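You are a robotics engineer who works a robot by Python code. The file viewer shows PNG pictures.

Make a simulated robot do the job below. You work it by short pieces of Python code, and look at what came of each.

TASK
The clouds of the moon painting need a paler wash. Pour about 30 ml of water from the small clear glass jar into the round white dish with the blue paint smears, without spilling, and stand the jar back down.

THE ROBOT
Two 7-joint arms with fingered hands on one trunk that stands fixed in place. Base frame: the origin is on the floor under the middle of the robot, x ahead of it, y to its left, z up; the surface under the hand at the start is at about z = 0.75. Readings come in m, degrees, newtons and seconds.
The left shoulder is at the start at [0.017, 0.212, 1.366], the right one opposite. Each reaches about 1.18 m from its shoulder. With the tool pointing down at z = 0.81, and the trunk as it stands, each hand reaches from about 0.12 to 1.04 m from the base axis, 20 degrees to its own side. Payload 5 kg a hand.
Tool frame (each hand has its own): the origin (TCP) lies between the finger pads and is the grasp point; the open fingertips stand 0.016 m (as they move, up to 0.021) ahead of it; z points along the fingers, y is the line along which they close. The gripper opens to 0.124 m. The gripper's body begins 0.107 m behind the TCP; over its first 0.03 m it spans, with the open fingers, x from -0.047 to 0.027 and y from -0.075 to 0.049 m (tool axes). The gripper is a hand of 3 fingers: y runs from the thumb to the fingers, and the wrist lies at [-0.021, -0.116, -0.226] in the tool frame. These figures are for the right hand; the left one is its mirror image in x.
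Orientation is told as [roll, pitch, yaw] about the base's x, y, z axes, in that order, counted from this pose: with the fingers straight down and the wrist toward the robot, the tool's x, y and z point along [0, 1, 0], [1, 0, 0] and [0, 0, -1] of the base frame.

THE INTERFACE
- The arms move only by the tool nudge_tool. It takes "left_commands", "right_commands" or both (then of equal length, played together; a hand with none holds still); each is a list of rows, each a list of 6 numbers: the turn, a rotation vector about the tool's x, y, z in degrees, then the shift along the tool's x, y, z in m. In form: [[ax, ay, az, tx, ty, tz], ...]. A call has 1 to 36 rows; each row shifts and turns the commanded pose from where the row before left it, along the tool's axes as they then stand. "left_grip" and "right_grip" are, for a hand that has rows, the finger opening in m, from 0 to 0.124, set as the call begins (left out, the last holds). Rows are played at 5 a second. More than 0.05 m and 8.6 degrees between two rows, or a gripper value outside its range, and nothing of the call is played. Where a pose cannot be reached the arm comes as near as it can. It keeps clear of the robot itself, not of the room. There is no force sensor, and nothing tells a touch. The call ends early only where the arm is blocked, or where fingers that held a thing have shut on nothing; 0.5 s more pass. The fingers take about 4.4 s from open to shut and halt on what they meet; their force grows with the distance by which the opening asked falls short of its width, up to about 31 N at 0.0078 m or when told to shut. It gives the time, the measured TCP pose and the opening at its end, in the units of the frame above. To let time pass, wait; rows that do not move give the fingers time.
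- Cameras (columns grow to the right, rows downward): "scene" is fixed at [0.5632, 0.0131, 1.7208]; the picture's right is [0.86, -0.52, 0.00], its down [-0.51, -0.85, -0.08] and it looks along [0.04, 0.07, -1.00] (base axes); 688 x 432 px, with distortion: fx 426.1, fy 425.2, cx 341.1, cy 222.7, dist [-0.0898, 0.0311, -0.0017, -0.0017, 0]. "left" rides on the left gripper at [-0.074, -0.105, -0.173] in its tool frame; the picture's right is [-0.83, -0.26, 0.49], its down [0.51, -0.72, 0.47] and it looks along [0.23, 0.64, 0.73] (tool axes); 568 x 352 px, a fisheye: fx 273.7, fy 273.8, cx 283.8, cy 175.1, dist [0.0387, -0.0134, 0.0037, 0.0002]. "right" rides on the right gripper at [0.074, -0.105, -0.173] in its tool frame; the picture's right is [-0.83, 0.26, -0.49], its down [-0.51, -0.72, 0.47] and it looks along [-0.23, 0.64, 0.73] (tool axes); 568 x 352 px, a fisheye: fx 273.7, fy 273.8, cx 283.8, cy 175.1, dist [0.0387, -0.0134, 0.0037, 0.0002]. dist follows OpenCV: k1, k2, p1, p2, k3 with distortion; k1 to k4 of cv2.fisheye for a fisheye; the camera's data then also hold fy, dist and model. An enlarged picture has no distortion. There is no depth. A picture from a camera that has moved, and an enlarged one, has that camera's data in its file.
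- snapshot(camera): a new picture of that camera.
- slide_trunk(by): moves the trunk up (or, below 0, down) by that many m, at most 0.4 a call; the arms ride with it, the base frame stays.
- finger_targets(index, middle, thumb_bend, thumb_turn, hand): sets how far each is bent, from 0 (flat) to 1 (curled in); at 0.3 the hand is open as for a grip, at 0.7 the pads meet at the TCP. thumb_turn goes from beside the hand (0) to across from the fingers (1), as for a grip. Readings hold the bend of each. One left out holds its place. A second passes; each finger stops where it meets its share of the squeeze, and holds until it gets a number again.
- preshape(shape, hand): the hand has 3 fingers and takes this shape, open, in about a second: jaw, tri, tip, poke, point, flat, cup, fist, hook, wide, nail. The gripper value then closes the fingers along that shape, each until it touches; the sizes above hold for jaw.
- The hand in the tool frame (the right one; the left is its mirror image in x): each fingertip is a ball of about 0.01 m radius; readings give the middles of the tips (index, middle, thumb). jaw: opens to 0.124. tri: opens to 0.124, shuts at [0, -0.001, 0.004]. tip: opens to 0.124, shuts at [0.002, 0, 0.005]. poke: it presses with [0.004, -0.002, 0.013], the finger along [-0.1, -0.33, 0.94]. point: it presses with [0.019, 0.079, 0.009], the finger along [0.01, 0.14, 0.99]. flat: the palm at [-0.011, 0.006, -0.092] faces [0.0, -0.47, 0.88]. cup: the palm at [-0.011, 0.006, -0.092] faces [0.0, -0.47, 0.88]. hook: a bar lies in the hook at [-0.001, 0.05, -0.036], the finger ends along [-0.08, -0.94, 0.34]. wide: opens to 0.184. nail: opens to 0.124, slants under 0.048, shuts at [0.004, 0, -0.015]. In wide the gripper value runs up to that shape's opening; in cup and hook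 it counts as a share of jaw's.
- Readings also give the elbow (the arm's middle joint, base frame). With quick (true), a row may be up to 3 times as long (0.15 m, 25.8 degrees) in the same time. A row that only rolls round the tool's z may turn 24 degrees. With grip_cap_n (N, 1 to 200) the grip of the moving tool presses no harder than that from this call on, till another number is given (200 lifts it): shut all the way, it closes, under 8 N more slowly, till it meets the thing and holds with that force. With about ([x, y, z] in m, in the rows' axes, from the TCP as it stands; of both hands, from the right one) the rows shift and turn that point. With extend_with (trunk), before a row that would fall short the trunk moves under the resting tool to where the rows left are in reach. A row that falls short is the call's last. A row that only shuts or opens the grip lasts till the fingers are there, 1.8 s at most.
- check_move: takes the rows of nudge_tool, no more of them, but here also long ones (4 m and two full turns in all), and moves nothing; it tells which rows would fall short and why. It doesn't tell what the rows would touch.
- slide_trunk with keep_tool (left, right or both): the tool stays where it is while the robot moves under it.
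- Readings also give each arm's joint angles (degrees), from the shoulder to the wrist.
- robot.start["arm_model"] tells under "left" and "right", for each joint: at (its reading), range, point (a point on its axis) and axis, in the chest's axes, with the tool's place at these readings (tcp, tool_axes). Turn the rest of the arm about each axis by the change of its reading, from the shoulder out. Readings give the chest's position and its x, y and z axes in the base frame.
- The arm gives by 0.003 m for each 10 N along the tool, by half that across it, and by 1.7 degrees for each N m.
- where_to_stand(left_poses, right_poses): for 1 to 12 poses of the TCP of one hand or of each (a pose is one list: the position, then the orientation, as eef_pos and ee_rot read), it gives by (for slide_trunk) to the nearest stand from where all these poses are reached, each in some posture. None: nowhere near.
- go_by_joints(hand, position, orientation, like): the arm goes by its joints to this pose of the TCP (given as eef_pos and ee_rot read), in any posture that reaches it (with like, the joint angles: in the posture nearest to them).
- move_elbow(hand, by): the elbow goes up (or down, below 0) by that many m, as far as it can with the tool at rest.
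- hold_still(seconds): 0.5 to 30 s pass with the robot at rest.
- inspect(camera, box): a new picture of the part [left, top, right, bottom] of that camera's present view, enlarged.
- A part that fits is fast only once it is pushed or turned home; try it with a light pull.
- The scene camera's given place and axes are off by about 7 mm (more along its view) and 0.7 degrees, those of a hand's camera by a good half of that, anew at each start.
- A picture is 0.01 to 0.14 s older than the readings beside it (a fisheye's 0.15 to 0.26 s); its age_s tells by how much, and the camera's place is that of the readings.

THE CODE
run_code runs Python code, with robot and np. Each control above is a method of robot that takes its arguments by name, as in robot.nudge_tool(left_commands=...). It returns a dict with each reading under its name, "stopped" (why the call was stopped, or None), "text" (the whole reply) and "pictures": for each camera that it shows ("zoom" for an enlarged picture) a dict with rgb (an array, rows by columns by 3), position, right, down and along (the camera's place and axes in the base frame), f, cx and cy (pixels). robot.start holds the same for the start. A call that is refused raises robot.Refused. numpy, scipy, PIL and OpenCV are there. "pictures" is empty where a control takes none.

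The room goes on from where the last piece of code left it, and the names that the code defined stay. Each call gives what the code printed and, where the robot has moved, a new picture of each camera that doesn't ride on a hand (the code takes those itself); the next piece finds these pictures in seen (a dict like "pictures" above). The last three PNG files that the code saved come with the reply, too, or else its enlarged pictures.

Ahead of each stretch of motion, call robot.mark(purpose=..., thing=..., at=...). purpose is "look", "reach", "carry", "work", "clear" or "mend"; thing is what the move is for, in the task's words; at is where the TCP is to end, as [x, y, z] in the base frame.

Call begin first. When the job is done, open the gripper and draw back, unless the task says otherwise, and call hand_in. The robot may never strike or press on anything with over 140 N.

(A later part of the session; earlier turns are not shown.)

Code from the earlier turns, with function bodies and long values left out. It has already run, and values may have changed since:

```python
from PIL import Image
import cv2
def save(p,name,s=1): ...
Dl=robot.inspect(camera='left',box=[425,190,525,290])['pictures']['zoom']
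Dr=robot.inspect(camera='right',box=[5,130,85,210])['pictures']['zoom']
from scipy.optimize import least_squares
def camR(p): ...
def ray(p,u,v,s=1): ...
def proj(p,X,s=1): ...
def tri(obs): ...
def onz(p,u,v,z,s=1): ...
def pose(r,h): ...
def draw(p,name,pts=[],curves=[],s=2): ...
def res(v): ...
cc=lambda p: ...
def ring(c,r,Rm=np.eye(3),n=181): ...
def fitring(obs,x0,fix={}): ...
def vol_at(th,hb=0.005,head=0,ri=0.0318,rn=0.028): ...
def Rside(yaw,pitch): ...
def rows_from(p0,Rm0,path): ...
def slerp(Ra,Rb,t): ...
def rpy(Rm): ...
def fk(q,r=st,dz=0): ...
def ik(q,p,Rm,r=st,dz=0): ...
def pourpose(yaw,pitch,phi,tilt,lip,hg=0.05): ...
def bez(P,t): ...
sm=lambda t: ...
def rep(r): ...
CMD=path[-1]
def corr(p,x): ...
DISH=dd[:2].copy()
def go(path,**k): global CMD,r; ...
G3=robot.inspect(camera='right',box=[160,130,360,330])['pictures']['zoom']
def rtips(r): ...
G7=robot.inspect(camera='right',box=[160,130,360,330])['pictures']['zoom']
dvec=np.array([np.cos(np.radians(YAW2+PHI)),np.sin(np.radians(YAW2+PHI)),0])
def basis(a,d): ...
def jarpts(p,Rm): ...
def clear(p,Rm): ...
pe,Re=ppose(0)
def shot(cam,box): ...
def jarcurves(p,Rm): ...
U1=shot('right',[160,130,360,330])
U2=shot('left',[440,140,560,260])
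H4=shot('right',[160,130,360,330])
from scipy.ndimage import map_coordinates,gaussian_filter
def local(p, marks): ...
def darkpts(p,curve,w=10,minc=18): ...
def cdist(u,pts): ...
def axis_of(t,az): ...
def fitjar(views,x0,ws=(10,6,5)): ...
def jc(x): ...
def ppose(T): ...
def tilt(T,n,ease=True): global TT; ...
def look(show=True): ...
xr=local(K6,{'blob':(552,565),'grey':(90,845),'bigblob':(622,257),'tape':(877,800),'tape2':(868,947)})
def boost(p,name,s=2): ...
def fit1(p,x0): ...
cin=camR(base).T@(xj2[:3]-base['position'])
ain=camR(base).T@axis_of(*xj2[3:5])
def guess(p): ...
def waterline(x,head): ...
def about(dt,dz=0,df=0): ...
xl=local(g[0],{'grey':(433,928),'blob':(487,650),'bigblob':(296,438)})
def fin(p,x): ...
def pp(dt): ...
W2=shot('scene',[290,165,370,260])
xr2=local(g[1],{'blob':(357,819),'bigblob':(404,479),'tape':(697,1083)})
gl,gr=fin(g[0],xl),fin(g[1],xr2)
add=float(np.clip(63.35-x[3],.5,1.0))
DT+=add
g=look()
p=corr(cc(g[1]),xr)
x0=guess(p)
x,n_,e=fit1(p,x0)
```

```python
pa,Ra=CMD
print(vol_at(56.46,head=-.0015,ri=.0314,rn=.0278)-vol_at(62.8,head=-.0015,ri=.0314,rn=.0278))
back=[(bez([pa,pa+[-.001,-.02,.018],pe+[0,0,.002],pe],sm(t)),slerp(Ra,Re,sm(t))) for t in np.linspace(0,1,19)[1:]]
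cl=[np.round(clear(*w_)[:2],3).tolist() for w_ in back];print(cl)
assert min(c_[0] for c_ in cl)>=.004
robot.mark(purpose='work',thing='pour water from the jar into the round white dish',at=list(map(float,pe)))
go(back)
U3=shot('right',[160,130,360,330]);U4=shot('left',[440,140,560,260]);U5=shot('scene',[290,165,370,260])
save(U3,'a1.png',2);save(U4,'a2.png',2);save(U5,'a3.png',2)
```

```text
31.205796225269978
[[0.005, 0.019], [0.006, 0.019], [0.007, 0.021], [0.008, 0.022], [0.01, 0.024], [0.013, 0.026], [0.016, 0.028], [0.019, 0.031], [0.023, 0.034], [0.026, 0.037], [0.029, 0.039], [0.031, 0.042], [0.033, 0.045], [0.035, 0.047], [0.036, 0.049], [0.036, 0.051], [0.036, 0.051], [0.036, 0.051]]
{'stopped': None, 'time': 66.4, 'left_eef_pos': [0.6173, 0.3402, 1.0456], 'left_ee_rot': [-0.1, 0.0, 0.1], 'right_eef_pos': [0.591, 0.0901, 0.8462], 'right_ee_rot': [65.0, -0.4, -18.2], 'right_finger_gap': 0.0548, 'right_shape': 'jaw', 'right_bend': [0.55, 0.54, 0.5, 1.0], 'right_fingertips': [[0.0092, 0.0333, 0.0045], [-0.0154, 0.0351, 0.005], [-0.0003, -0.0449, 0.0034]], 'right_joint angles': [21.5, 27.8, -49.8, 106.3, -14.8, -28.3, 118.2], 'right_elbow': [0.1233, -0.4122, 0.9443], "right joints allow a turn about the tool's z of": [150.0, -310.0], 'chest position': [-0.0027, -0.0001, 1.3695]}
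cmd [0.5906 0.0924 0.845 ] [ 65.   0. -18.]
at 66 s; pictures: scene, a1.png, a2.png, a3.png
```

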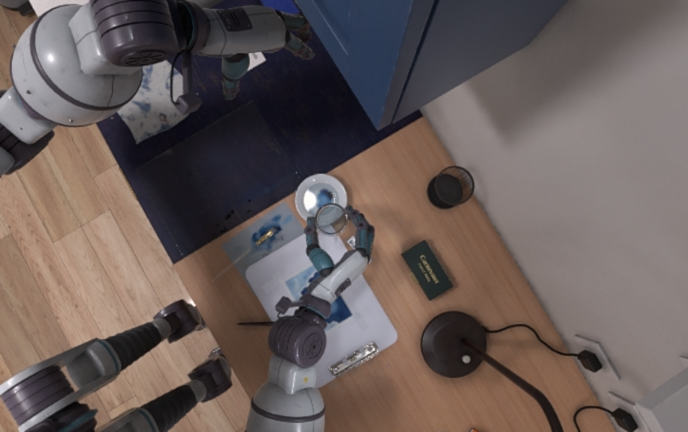

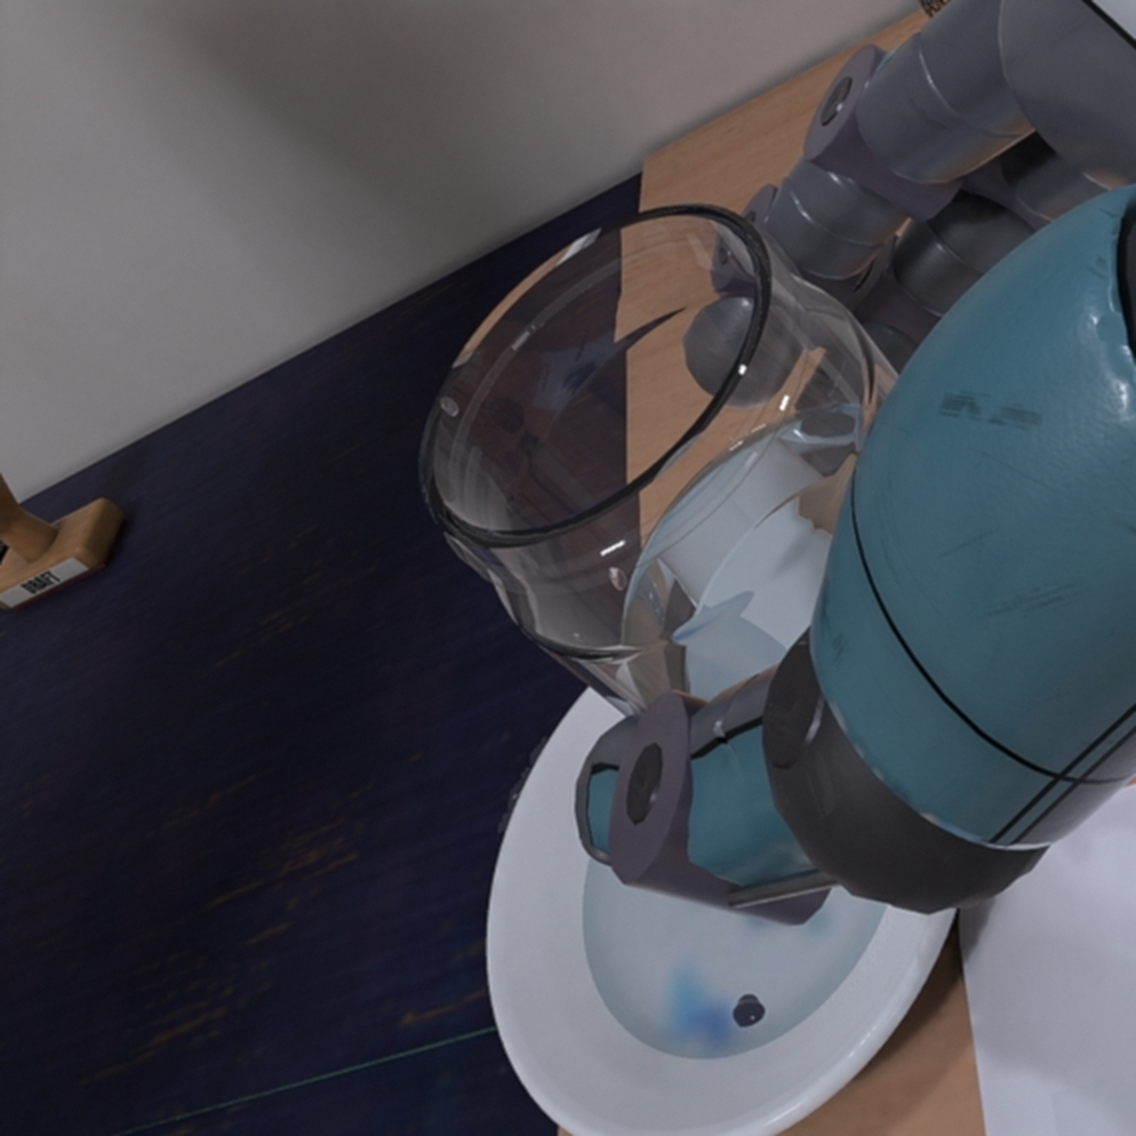

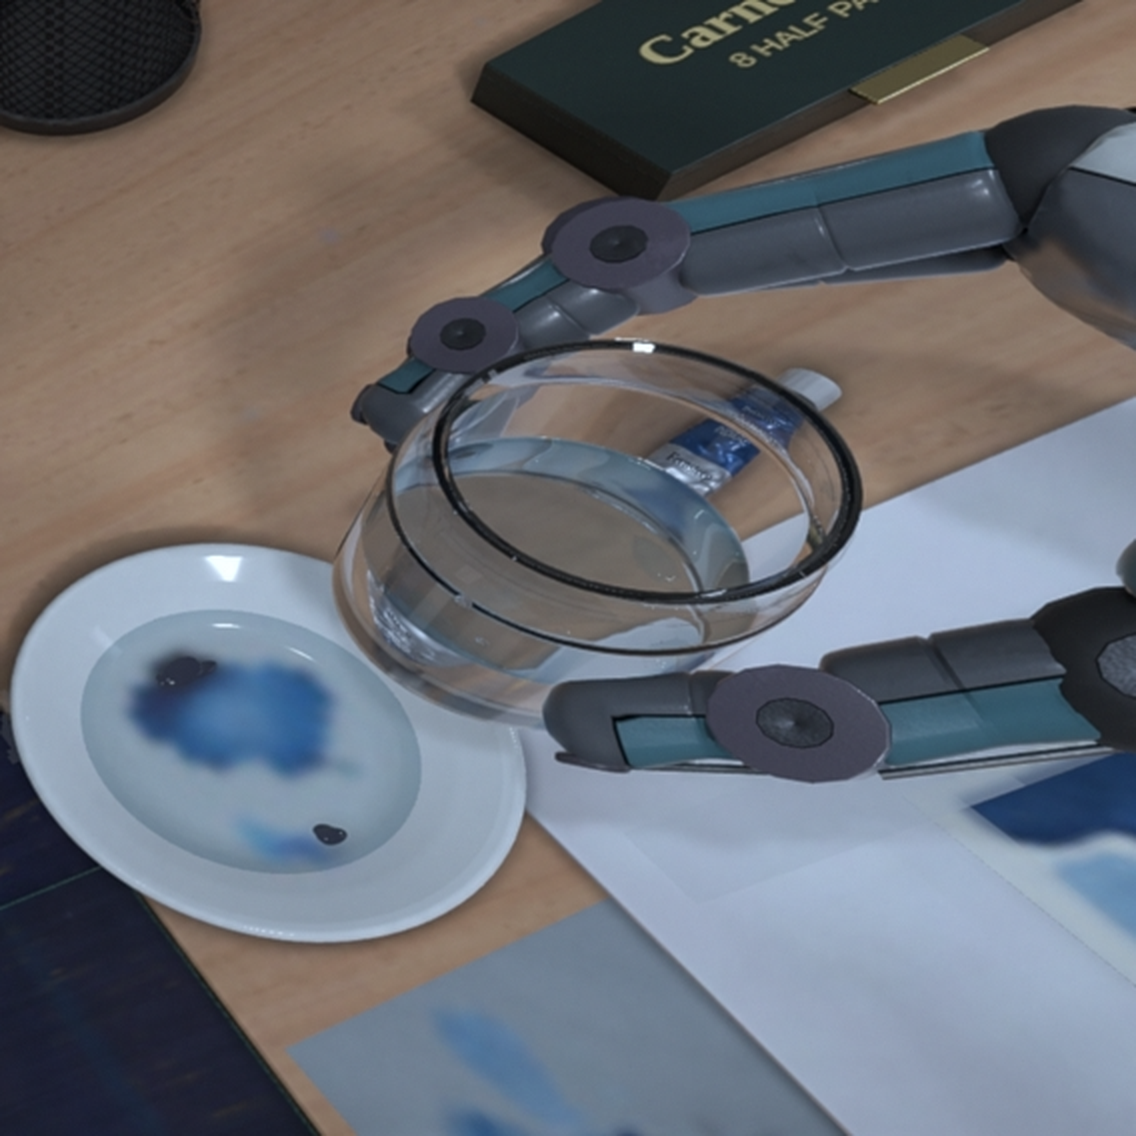

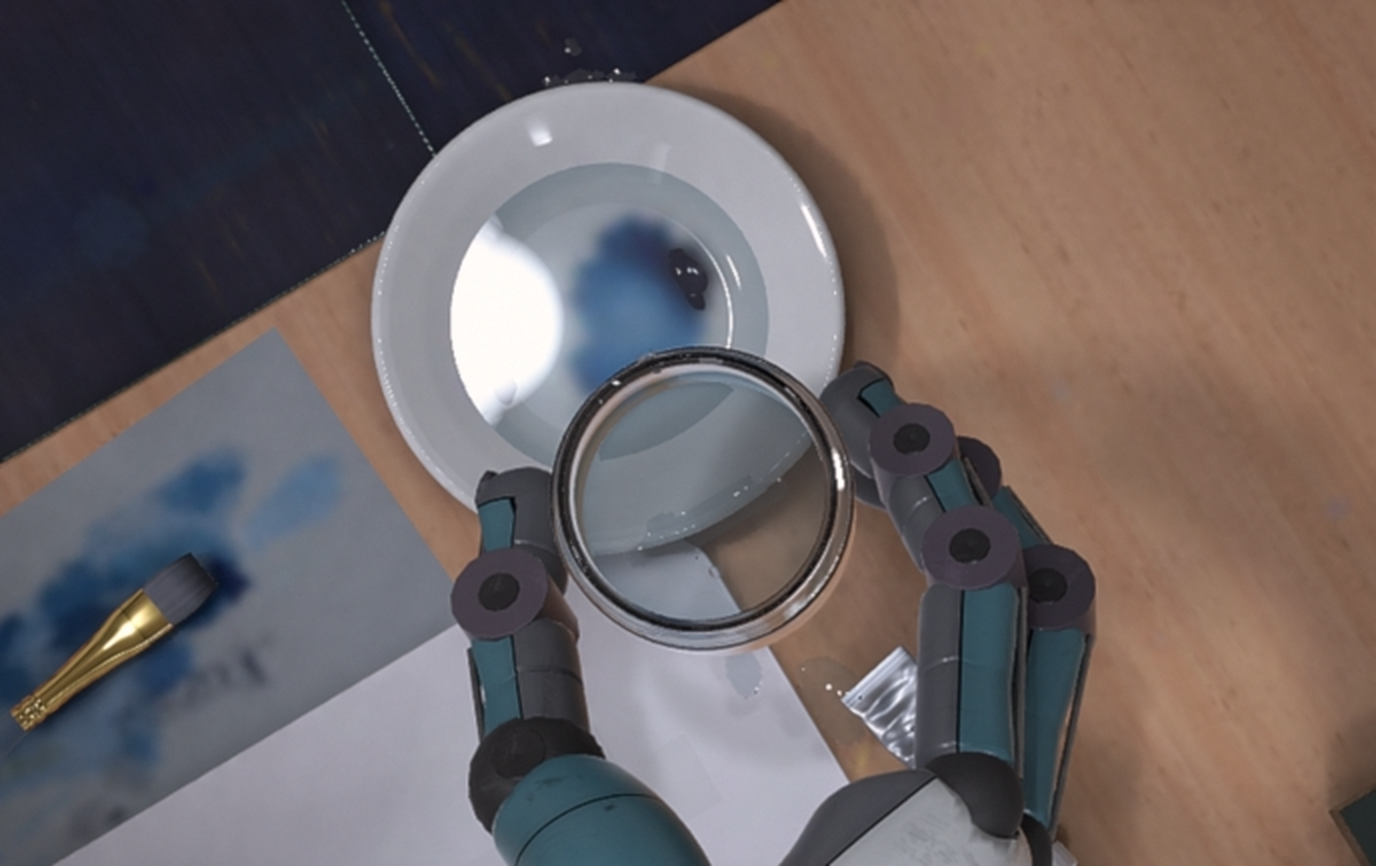

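```python
def axis2(u,v): a=np.array([u,v,1.]);return a/np.linalg.norm(a)
def fitup(views,x0,ws=(14,8,6)):
    x=np.array(x0,float); rc=lambda x:ring(x[:3],.0288,basis(axis2(*x[3:5]),dvec),361)
    for w in ws:
        P=[darkpts(p,rc(x),w,12) for p in views]
        s=least_squares(lambda x:np.concatenate([cdist(proj(p,rc(x)),q) for p,q in zip(views,P)]),x,loss='cauchy',f_scale=.6,x_scale=[.001]*3+[.02,.02]); x=s.x
    print([len(q) for q in P],np.median(abs(s.fun)).round(2),x[:3],np.degrees(x[3:])); return x
def depth(p,x,uvs,s=2):
    a=axis2(*x[3:5]);out=[]
    for uv in uvs:
        pt=np.array([uv],float); hs=np.linspace(.035,.065,301)
        dd_=[abs(cdist(proj(p,ring(x[:3]-a*h,.0314),s),pt)[0]) for h in hs]; out.append(round(hs[np.argmin(dd_)]*1000,1))
    return out
XU={}
for nm,p_,n in(('before',U1,'a1'),('after',U3,'a2')):
    p=corr(cc(p_),xr); a=camR(p)@ain; x=fitup([p],np.r_[p['position']+camR(p)@cin,a[:2]/a[2]]); XU[nm]=(p,x); a=axis2(*x[3:5])
    q=dict(p);q['rgb']=np.clip((p['rgb'][80:380,190:490].astype(float)-20)*1.5,0,255).astype(np.uint8);q['cx']-=190;q['cy']-=80
    draw(q,n+'.png',[],[ring(x[:3],.0288,basis(a,dvec))]+[ring(x[:3]-a*h,.0314) for h in((.040,.050) if nm=='before' else (.050,.060))],s=4)
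for nm,p_,c_,pts in(('before',U2,(628,472),[(510,431),(680,470),(600,679),(470,645)]),('after',U4,(647,471),[(510,437),(680,479),(600,681),(470,649)])):
    p=corr(cc(p_),xl); x=fitup([p],np.r_[onz(p,*c_,.888,2),0,0]); XU[nm+'L']=(p,x); print(nm,depth(p,x,pts))
im=np.vstack([U2['rgb'][160:370,150:450],U4['rgb'][160:370,150:450]])
Image.fromarray(cv2.resize(np.clip((im.astype(float)-50)*2,0,255).astype(np.uint8),None,fx=4,fy=4,interpolation=cv2.INTER_CUBIC)).save('a3.png')
```

```text
[191] 0.14 [0.5892 0.0952 0.8892] [ 0.6276 -1.5439]
[210] 0.27 [0.5872 0.0931 0.8935] [-0.6832 -1.779 ]
[353] 0.15 [0.5883 0.0927 0.8858] [ 0.9262 -1.7452]
before [np.float64(43.8), np.float64(42.0), np.float64(41.9), np.float64(38.9)]
[349] 0.15 [0.5866 0.0918 0.8883] [-0.7373 -1.2017]
after [np.float64(50.2), np.float64(49.5), np.float64(46.3), np.float64(45.5)]
at 66 s; pictures: a1.png, a2.png, a3.png
```

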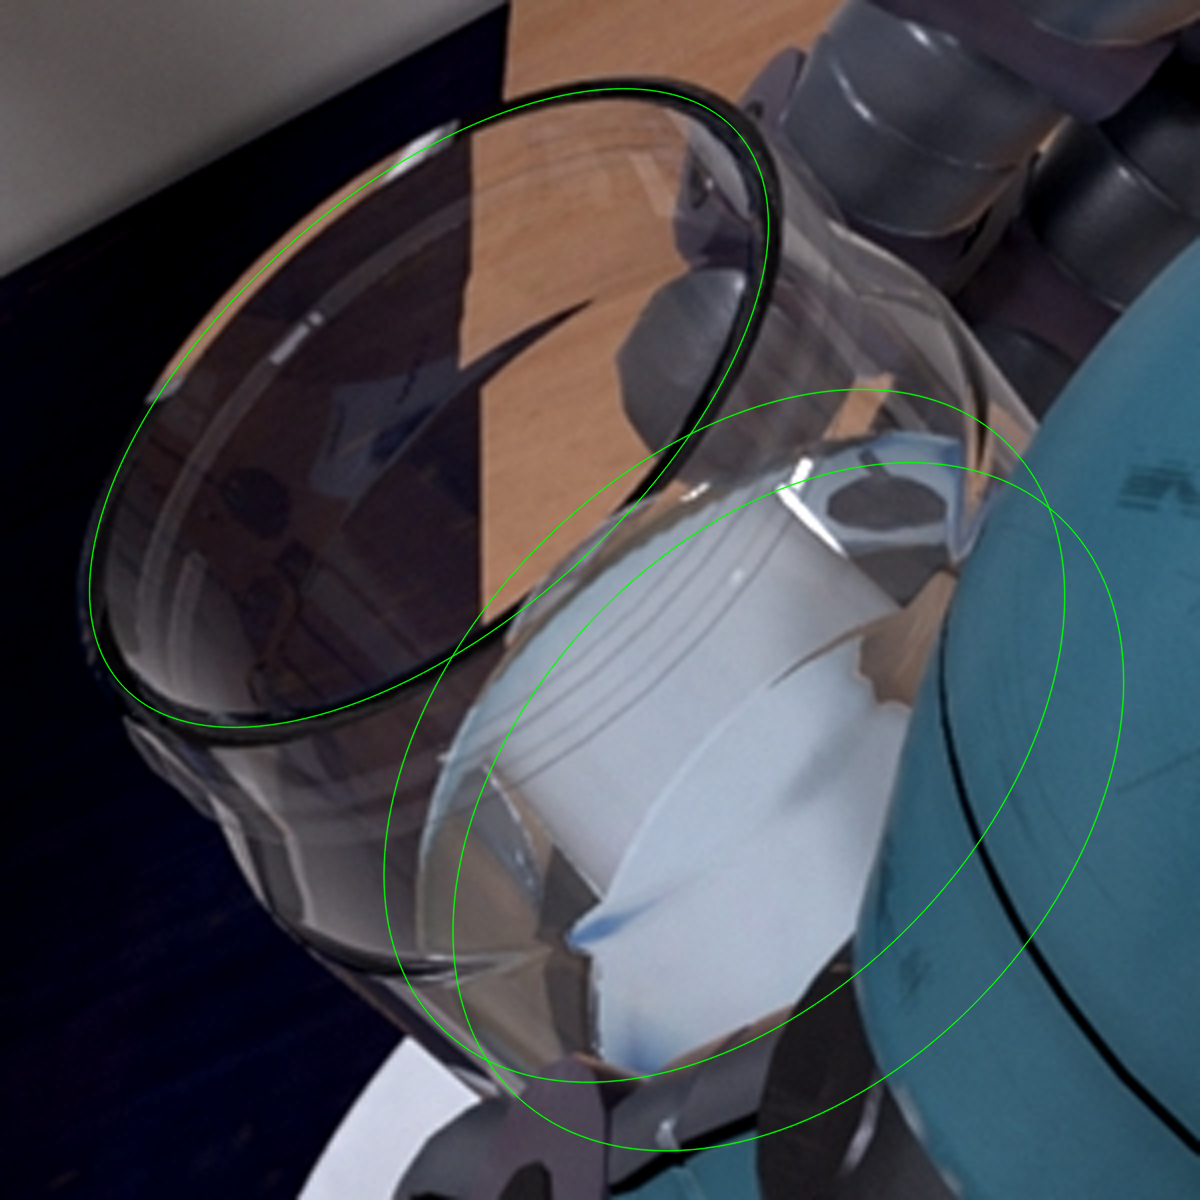

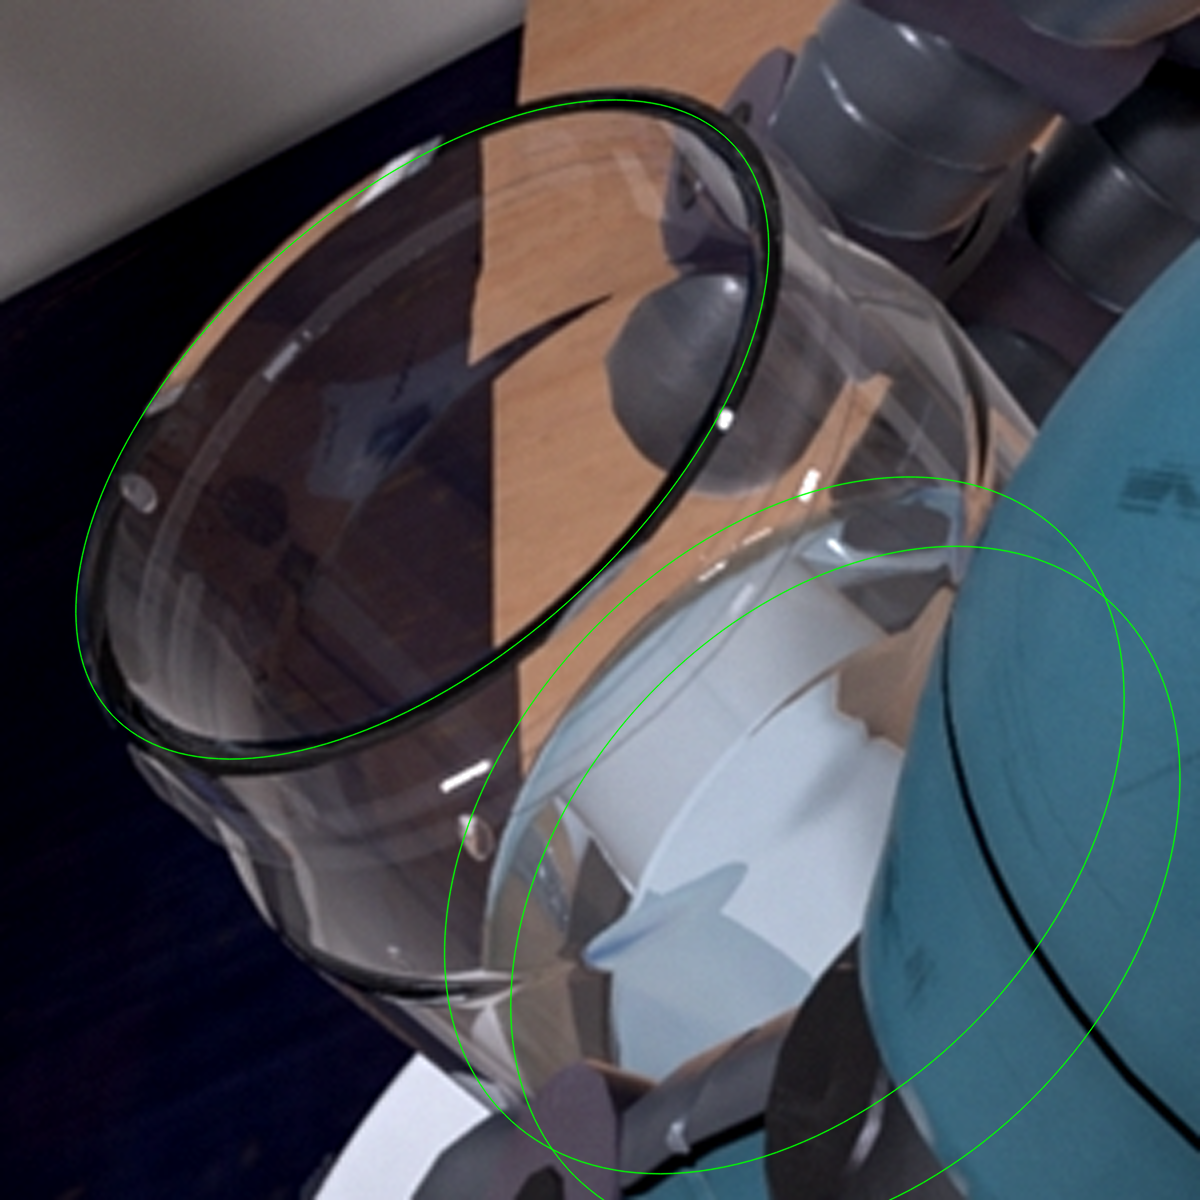

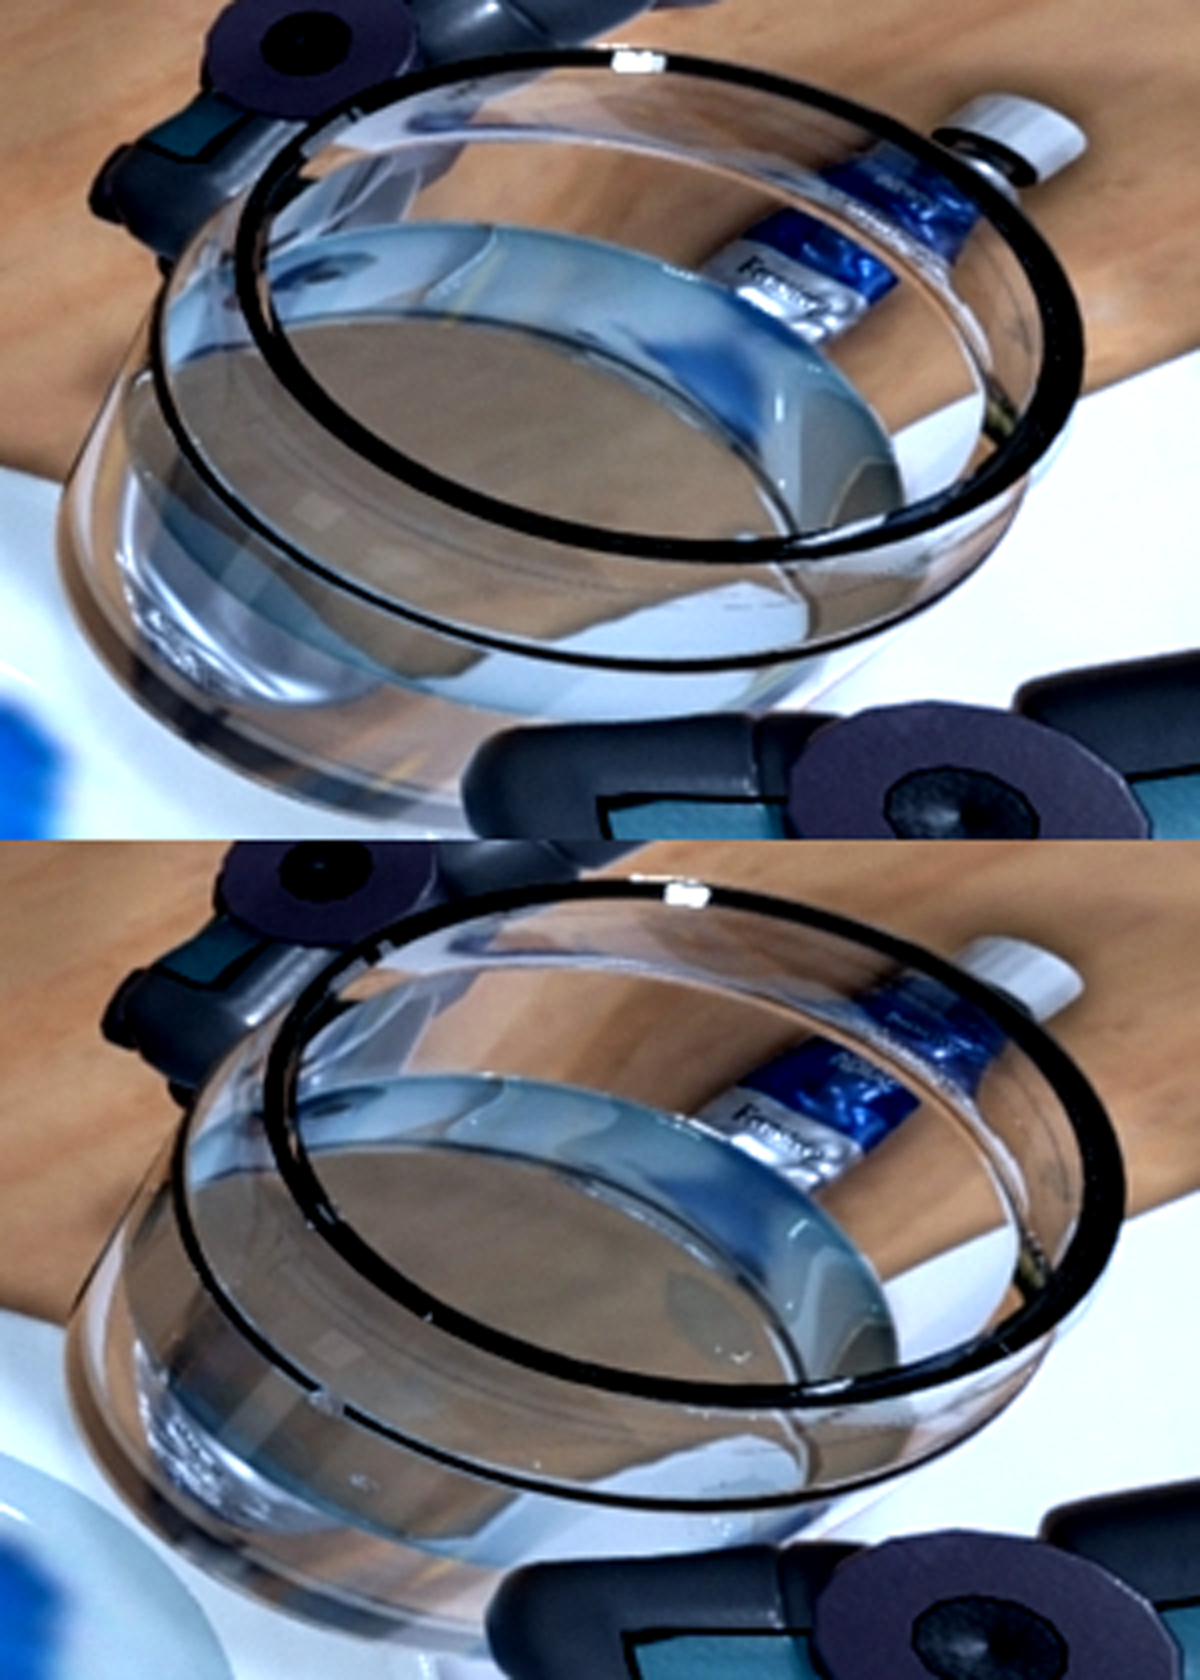

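```python
def edgepts(p,curve,w=6,ming=6,ch=None):
    im=p['rgb'].astype(float); g_=gaussian_filter(im[...,ch] if ch is not None else im.mean(2),.6)
    u=proj(p,curve); T=np.gradient(u,axis=0); Nn=np.c_[-T[:,1],T[:,0]]/np.linalg.norm(T,axis=1)[:,None]
    if ((u-u.mean(0))*Nn).sum()<0: Nn=-Nn
    s=np.linspace(-w,w,8*w+1); out=[]
    for a,n in zip(u,Nn):
        if not(w<a[0]<g_.shape[1]-w and w<a[1]<g_.shape[0]-w): continue
        d=np.gradient(map_coordinates(g_,[a[1]+s*n[1],a[0]+s*n[0]],order=3,prefilter=False),s)*np.sign(ming); i=d.argmax()
        if 2<i<len(s)-3 and d[i]>abs(ming): out.append(a+n*s[i])
    return np.array(out)
def circ(p,z,r0,ming,ch,c0=None):
    x=np.r_[DISH if c0 is None else c0,r0]
    for w in(9,4,3):
        P=np.array([onz(p,*uv,z)[:2] for uv in edgepts(p,ring(np.r_[x[:2],z],x[2]),w,ming,ch)])
        s=least_squares(lambda x:(np.hypot(*(P-x[:2]).T)-x[2])*1e3,x,loss='cauchy',f_scale=.15,x_scale=.001);x=s.x
    return x,len(P),np.median(abs(s.fun))
ZR=.7616
def aligned(p):
    q=cc(p); x,n,e=circ(q,ZR,.0588,-8,2); k=.0588/x[2]
    q['position']=np.r_[DISH,ZR]+(q['position']-np.r_[x[:2],ZR])*k; print('  rim',x,n,round(e,2)); return q
def ortho(p,z,half=.03,n=121):
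    xs=np.linspace(-half,half,n);X,Y=np.meshgrid(xs,xs);u=proj(p,np.c_[X.ravel()+DISH[0],Y.ravel()+DISH[1],np.full(X.size,z)])
    return map_coordinates(p['rgb'][...,0].astype(float),[u[:,1],u[:,0]],order=1).reshape(n,n),np.hypot(X,Y)<.028
dry={k:aligned(p) for k,p in(('l',Dl),('r',Dr),('h',H4))}
for a_,b_ in(('l','r'),('h','r'),('l','h')):
    zs=np.arange(.741,.753,.0001);cs_=[]
    for z in zs:
        A_,m=ortho(dry[a_],z);B_,_=ortho(dry[b_],z);m=m&(A_>35)&(B_>35);cs_.append(np.corrcoef(A_[m],B_[m])[0,1])
    print(a_,b_,'floor',zs[np.argmax(cs_)].round(4),max(cs_).round(3))
Y1=shot('left',[432,195,522,285]);Y2=shot('right',[235,235,365,352]);Y3=shot('scene',[295,175,355,240])
for nm,p in(('l',Y1),('r',Y2),('s',Y3)):
    q=aligned(p)
    for z in(.752,.754): print(nm,z,*circ(q,z,.0398,3,0))
save(Y1,'a1.png',2);save(Y2,'a2.png',2);save(Y3,'a3.png',2)
```

```text
rim [0.5937 0.1497 0.0586] 181 0.07
  rim [0.5935 0.149  0.0589] 181 0.2
  rim [0.5943 0.1476 0.0593] 113 0.0
l r floor 0.7487 0.999
h r floor 0.7486 0.995
l h floor 0.748 0.996
  rim [0.5935 0.1499 0.0586] 152 0.06
l 0.752 [0.594  0.1492 0.0399] 181 0.002067429539162613
l 0.754 [0.5937 0.1497 0.0398] 181 0.00259827933101614
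  rim [0.5971 0.1521 0.0604] 101 0.08
r 0.752 [0.5938 0.1505 0.0395] 96 0.008812806779341653
r 0.754 [0.5925 0.1492 0.0391] 97 0.004237445344210111
  rim [0.5935 0.1496 0.0586] 132 0.08
s 0.752 [0.5939 0.1495 0.04  ] 93 0.0024828505116383792
s 0.754 [0.5939 0.1492 0.0399] 93 0.004629893759475201
at 66 s; pictures: a1.png, a2.png, a3.png
```

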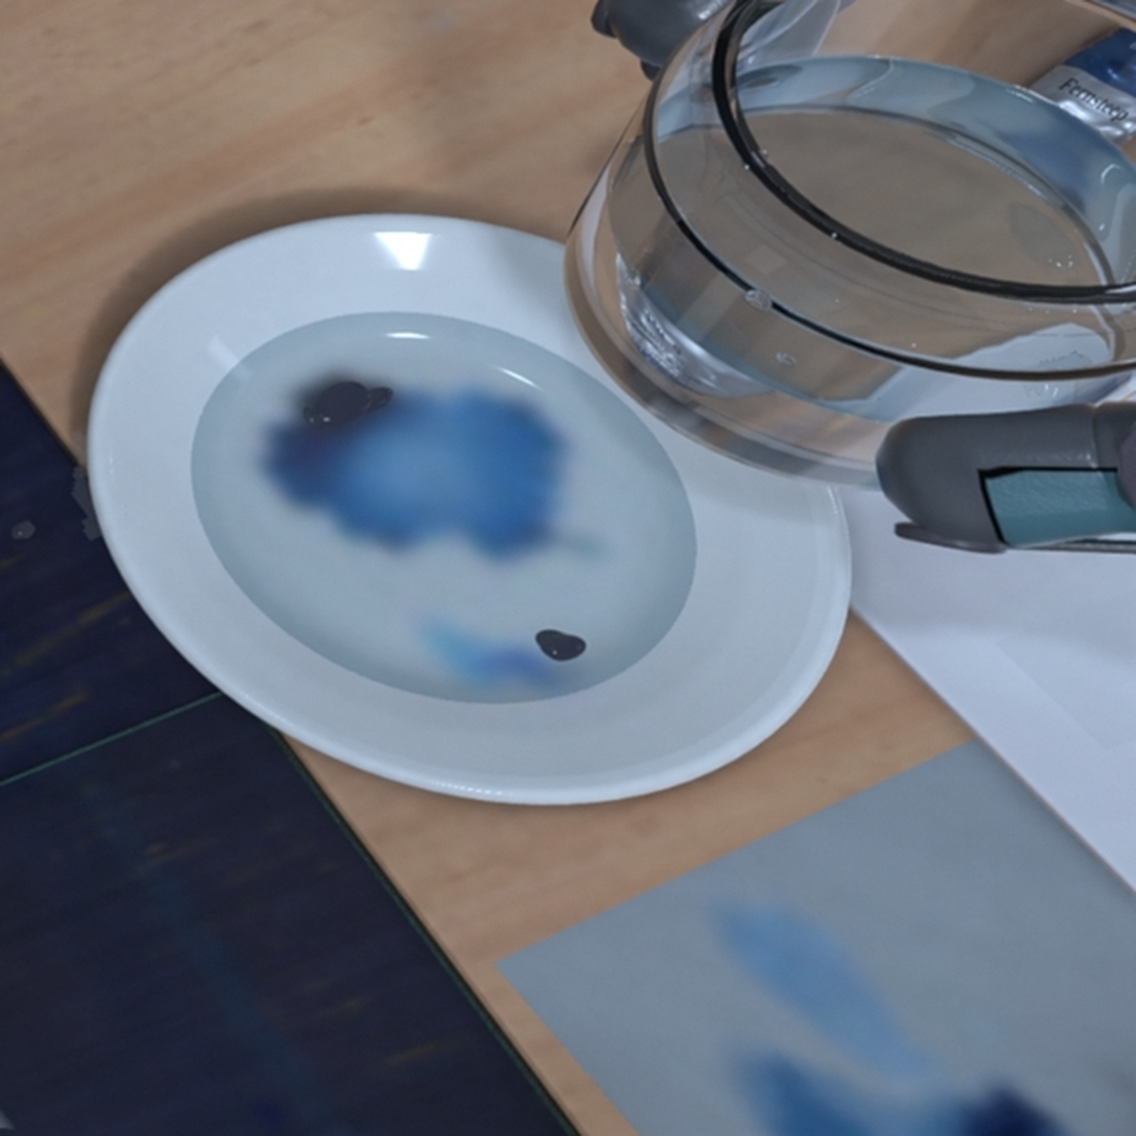

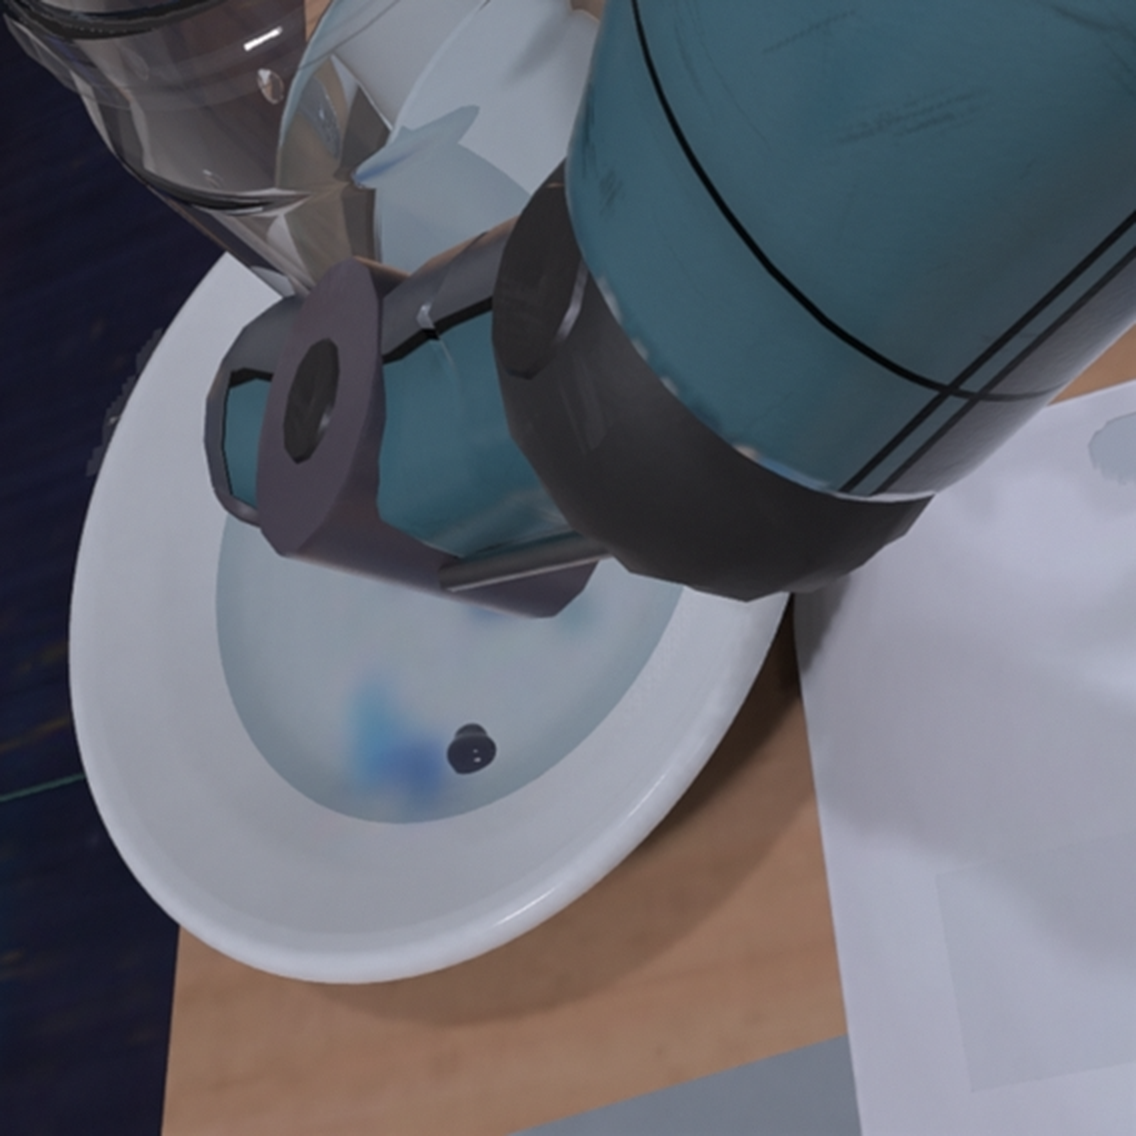

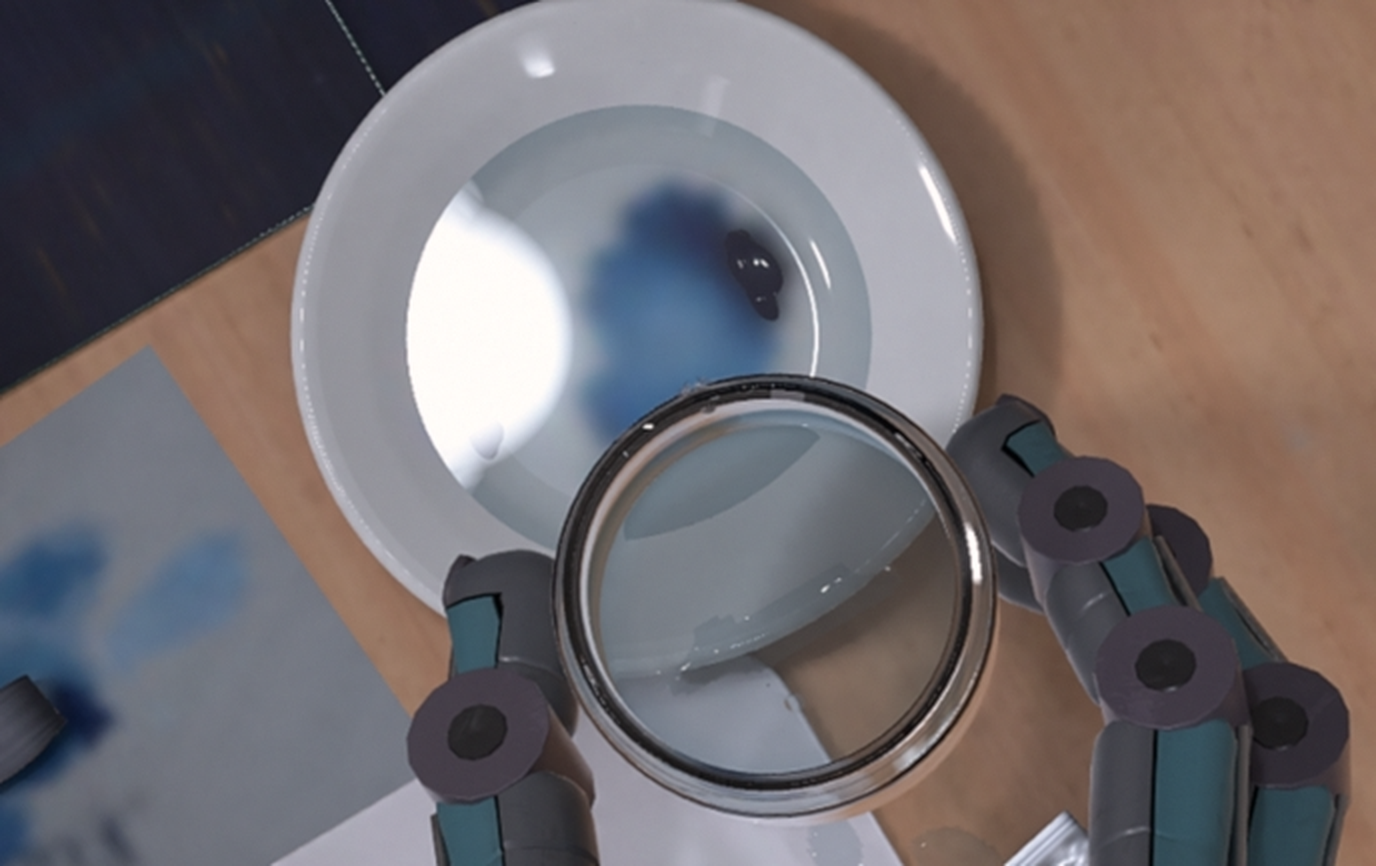

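```python
r=robot.hold_still(seconds=3)
U6=shot('right',[160,130,360,330]);U7=shot('right',[220,160,335,275]);Y3b=shot('scene',[295,175,355,240]);Y4=shot('left',[465,165,545,245])
q=aligned(Y3b);print(circ(q,.753,.0398,3,0))
save(U7,'a1.png',2);save(Y4,'a2.png',2)
im=np.vstack([np.hstack([G3['rgb'][80:380,190:490],G7['rgb'][80:380,190:490]]),np.hstack([U1['rgb'][80:380,190:490],U6['rgb'][80:380,190:490]])])
Image.fromarray(cv2.resize(np.clip((im.astype(float)-20)*1.5,0,255).astype(np.uint8),None,fx=2.5,fy=2.5,interpolation=cv2.INTER_CUBIC)).save('a3.png')
```

```text
rim [0.5935 0.1495 0.0586] 132 0.08
(array([0.5939, 0.1494, 0.0399]), 91, np.float64(0.0027179133800236954))
at 69 s; pictures: scene, a1.png, a2.png, a3.png
```

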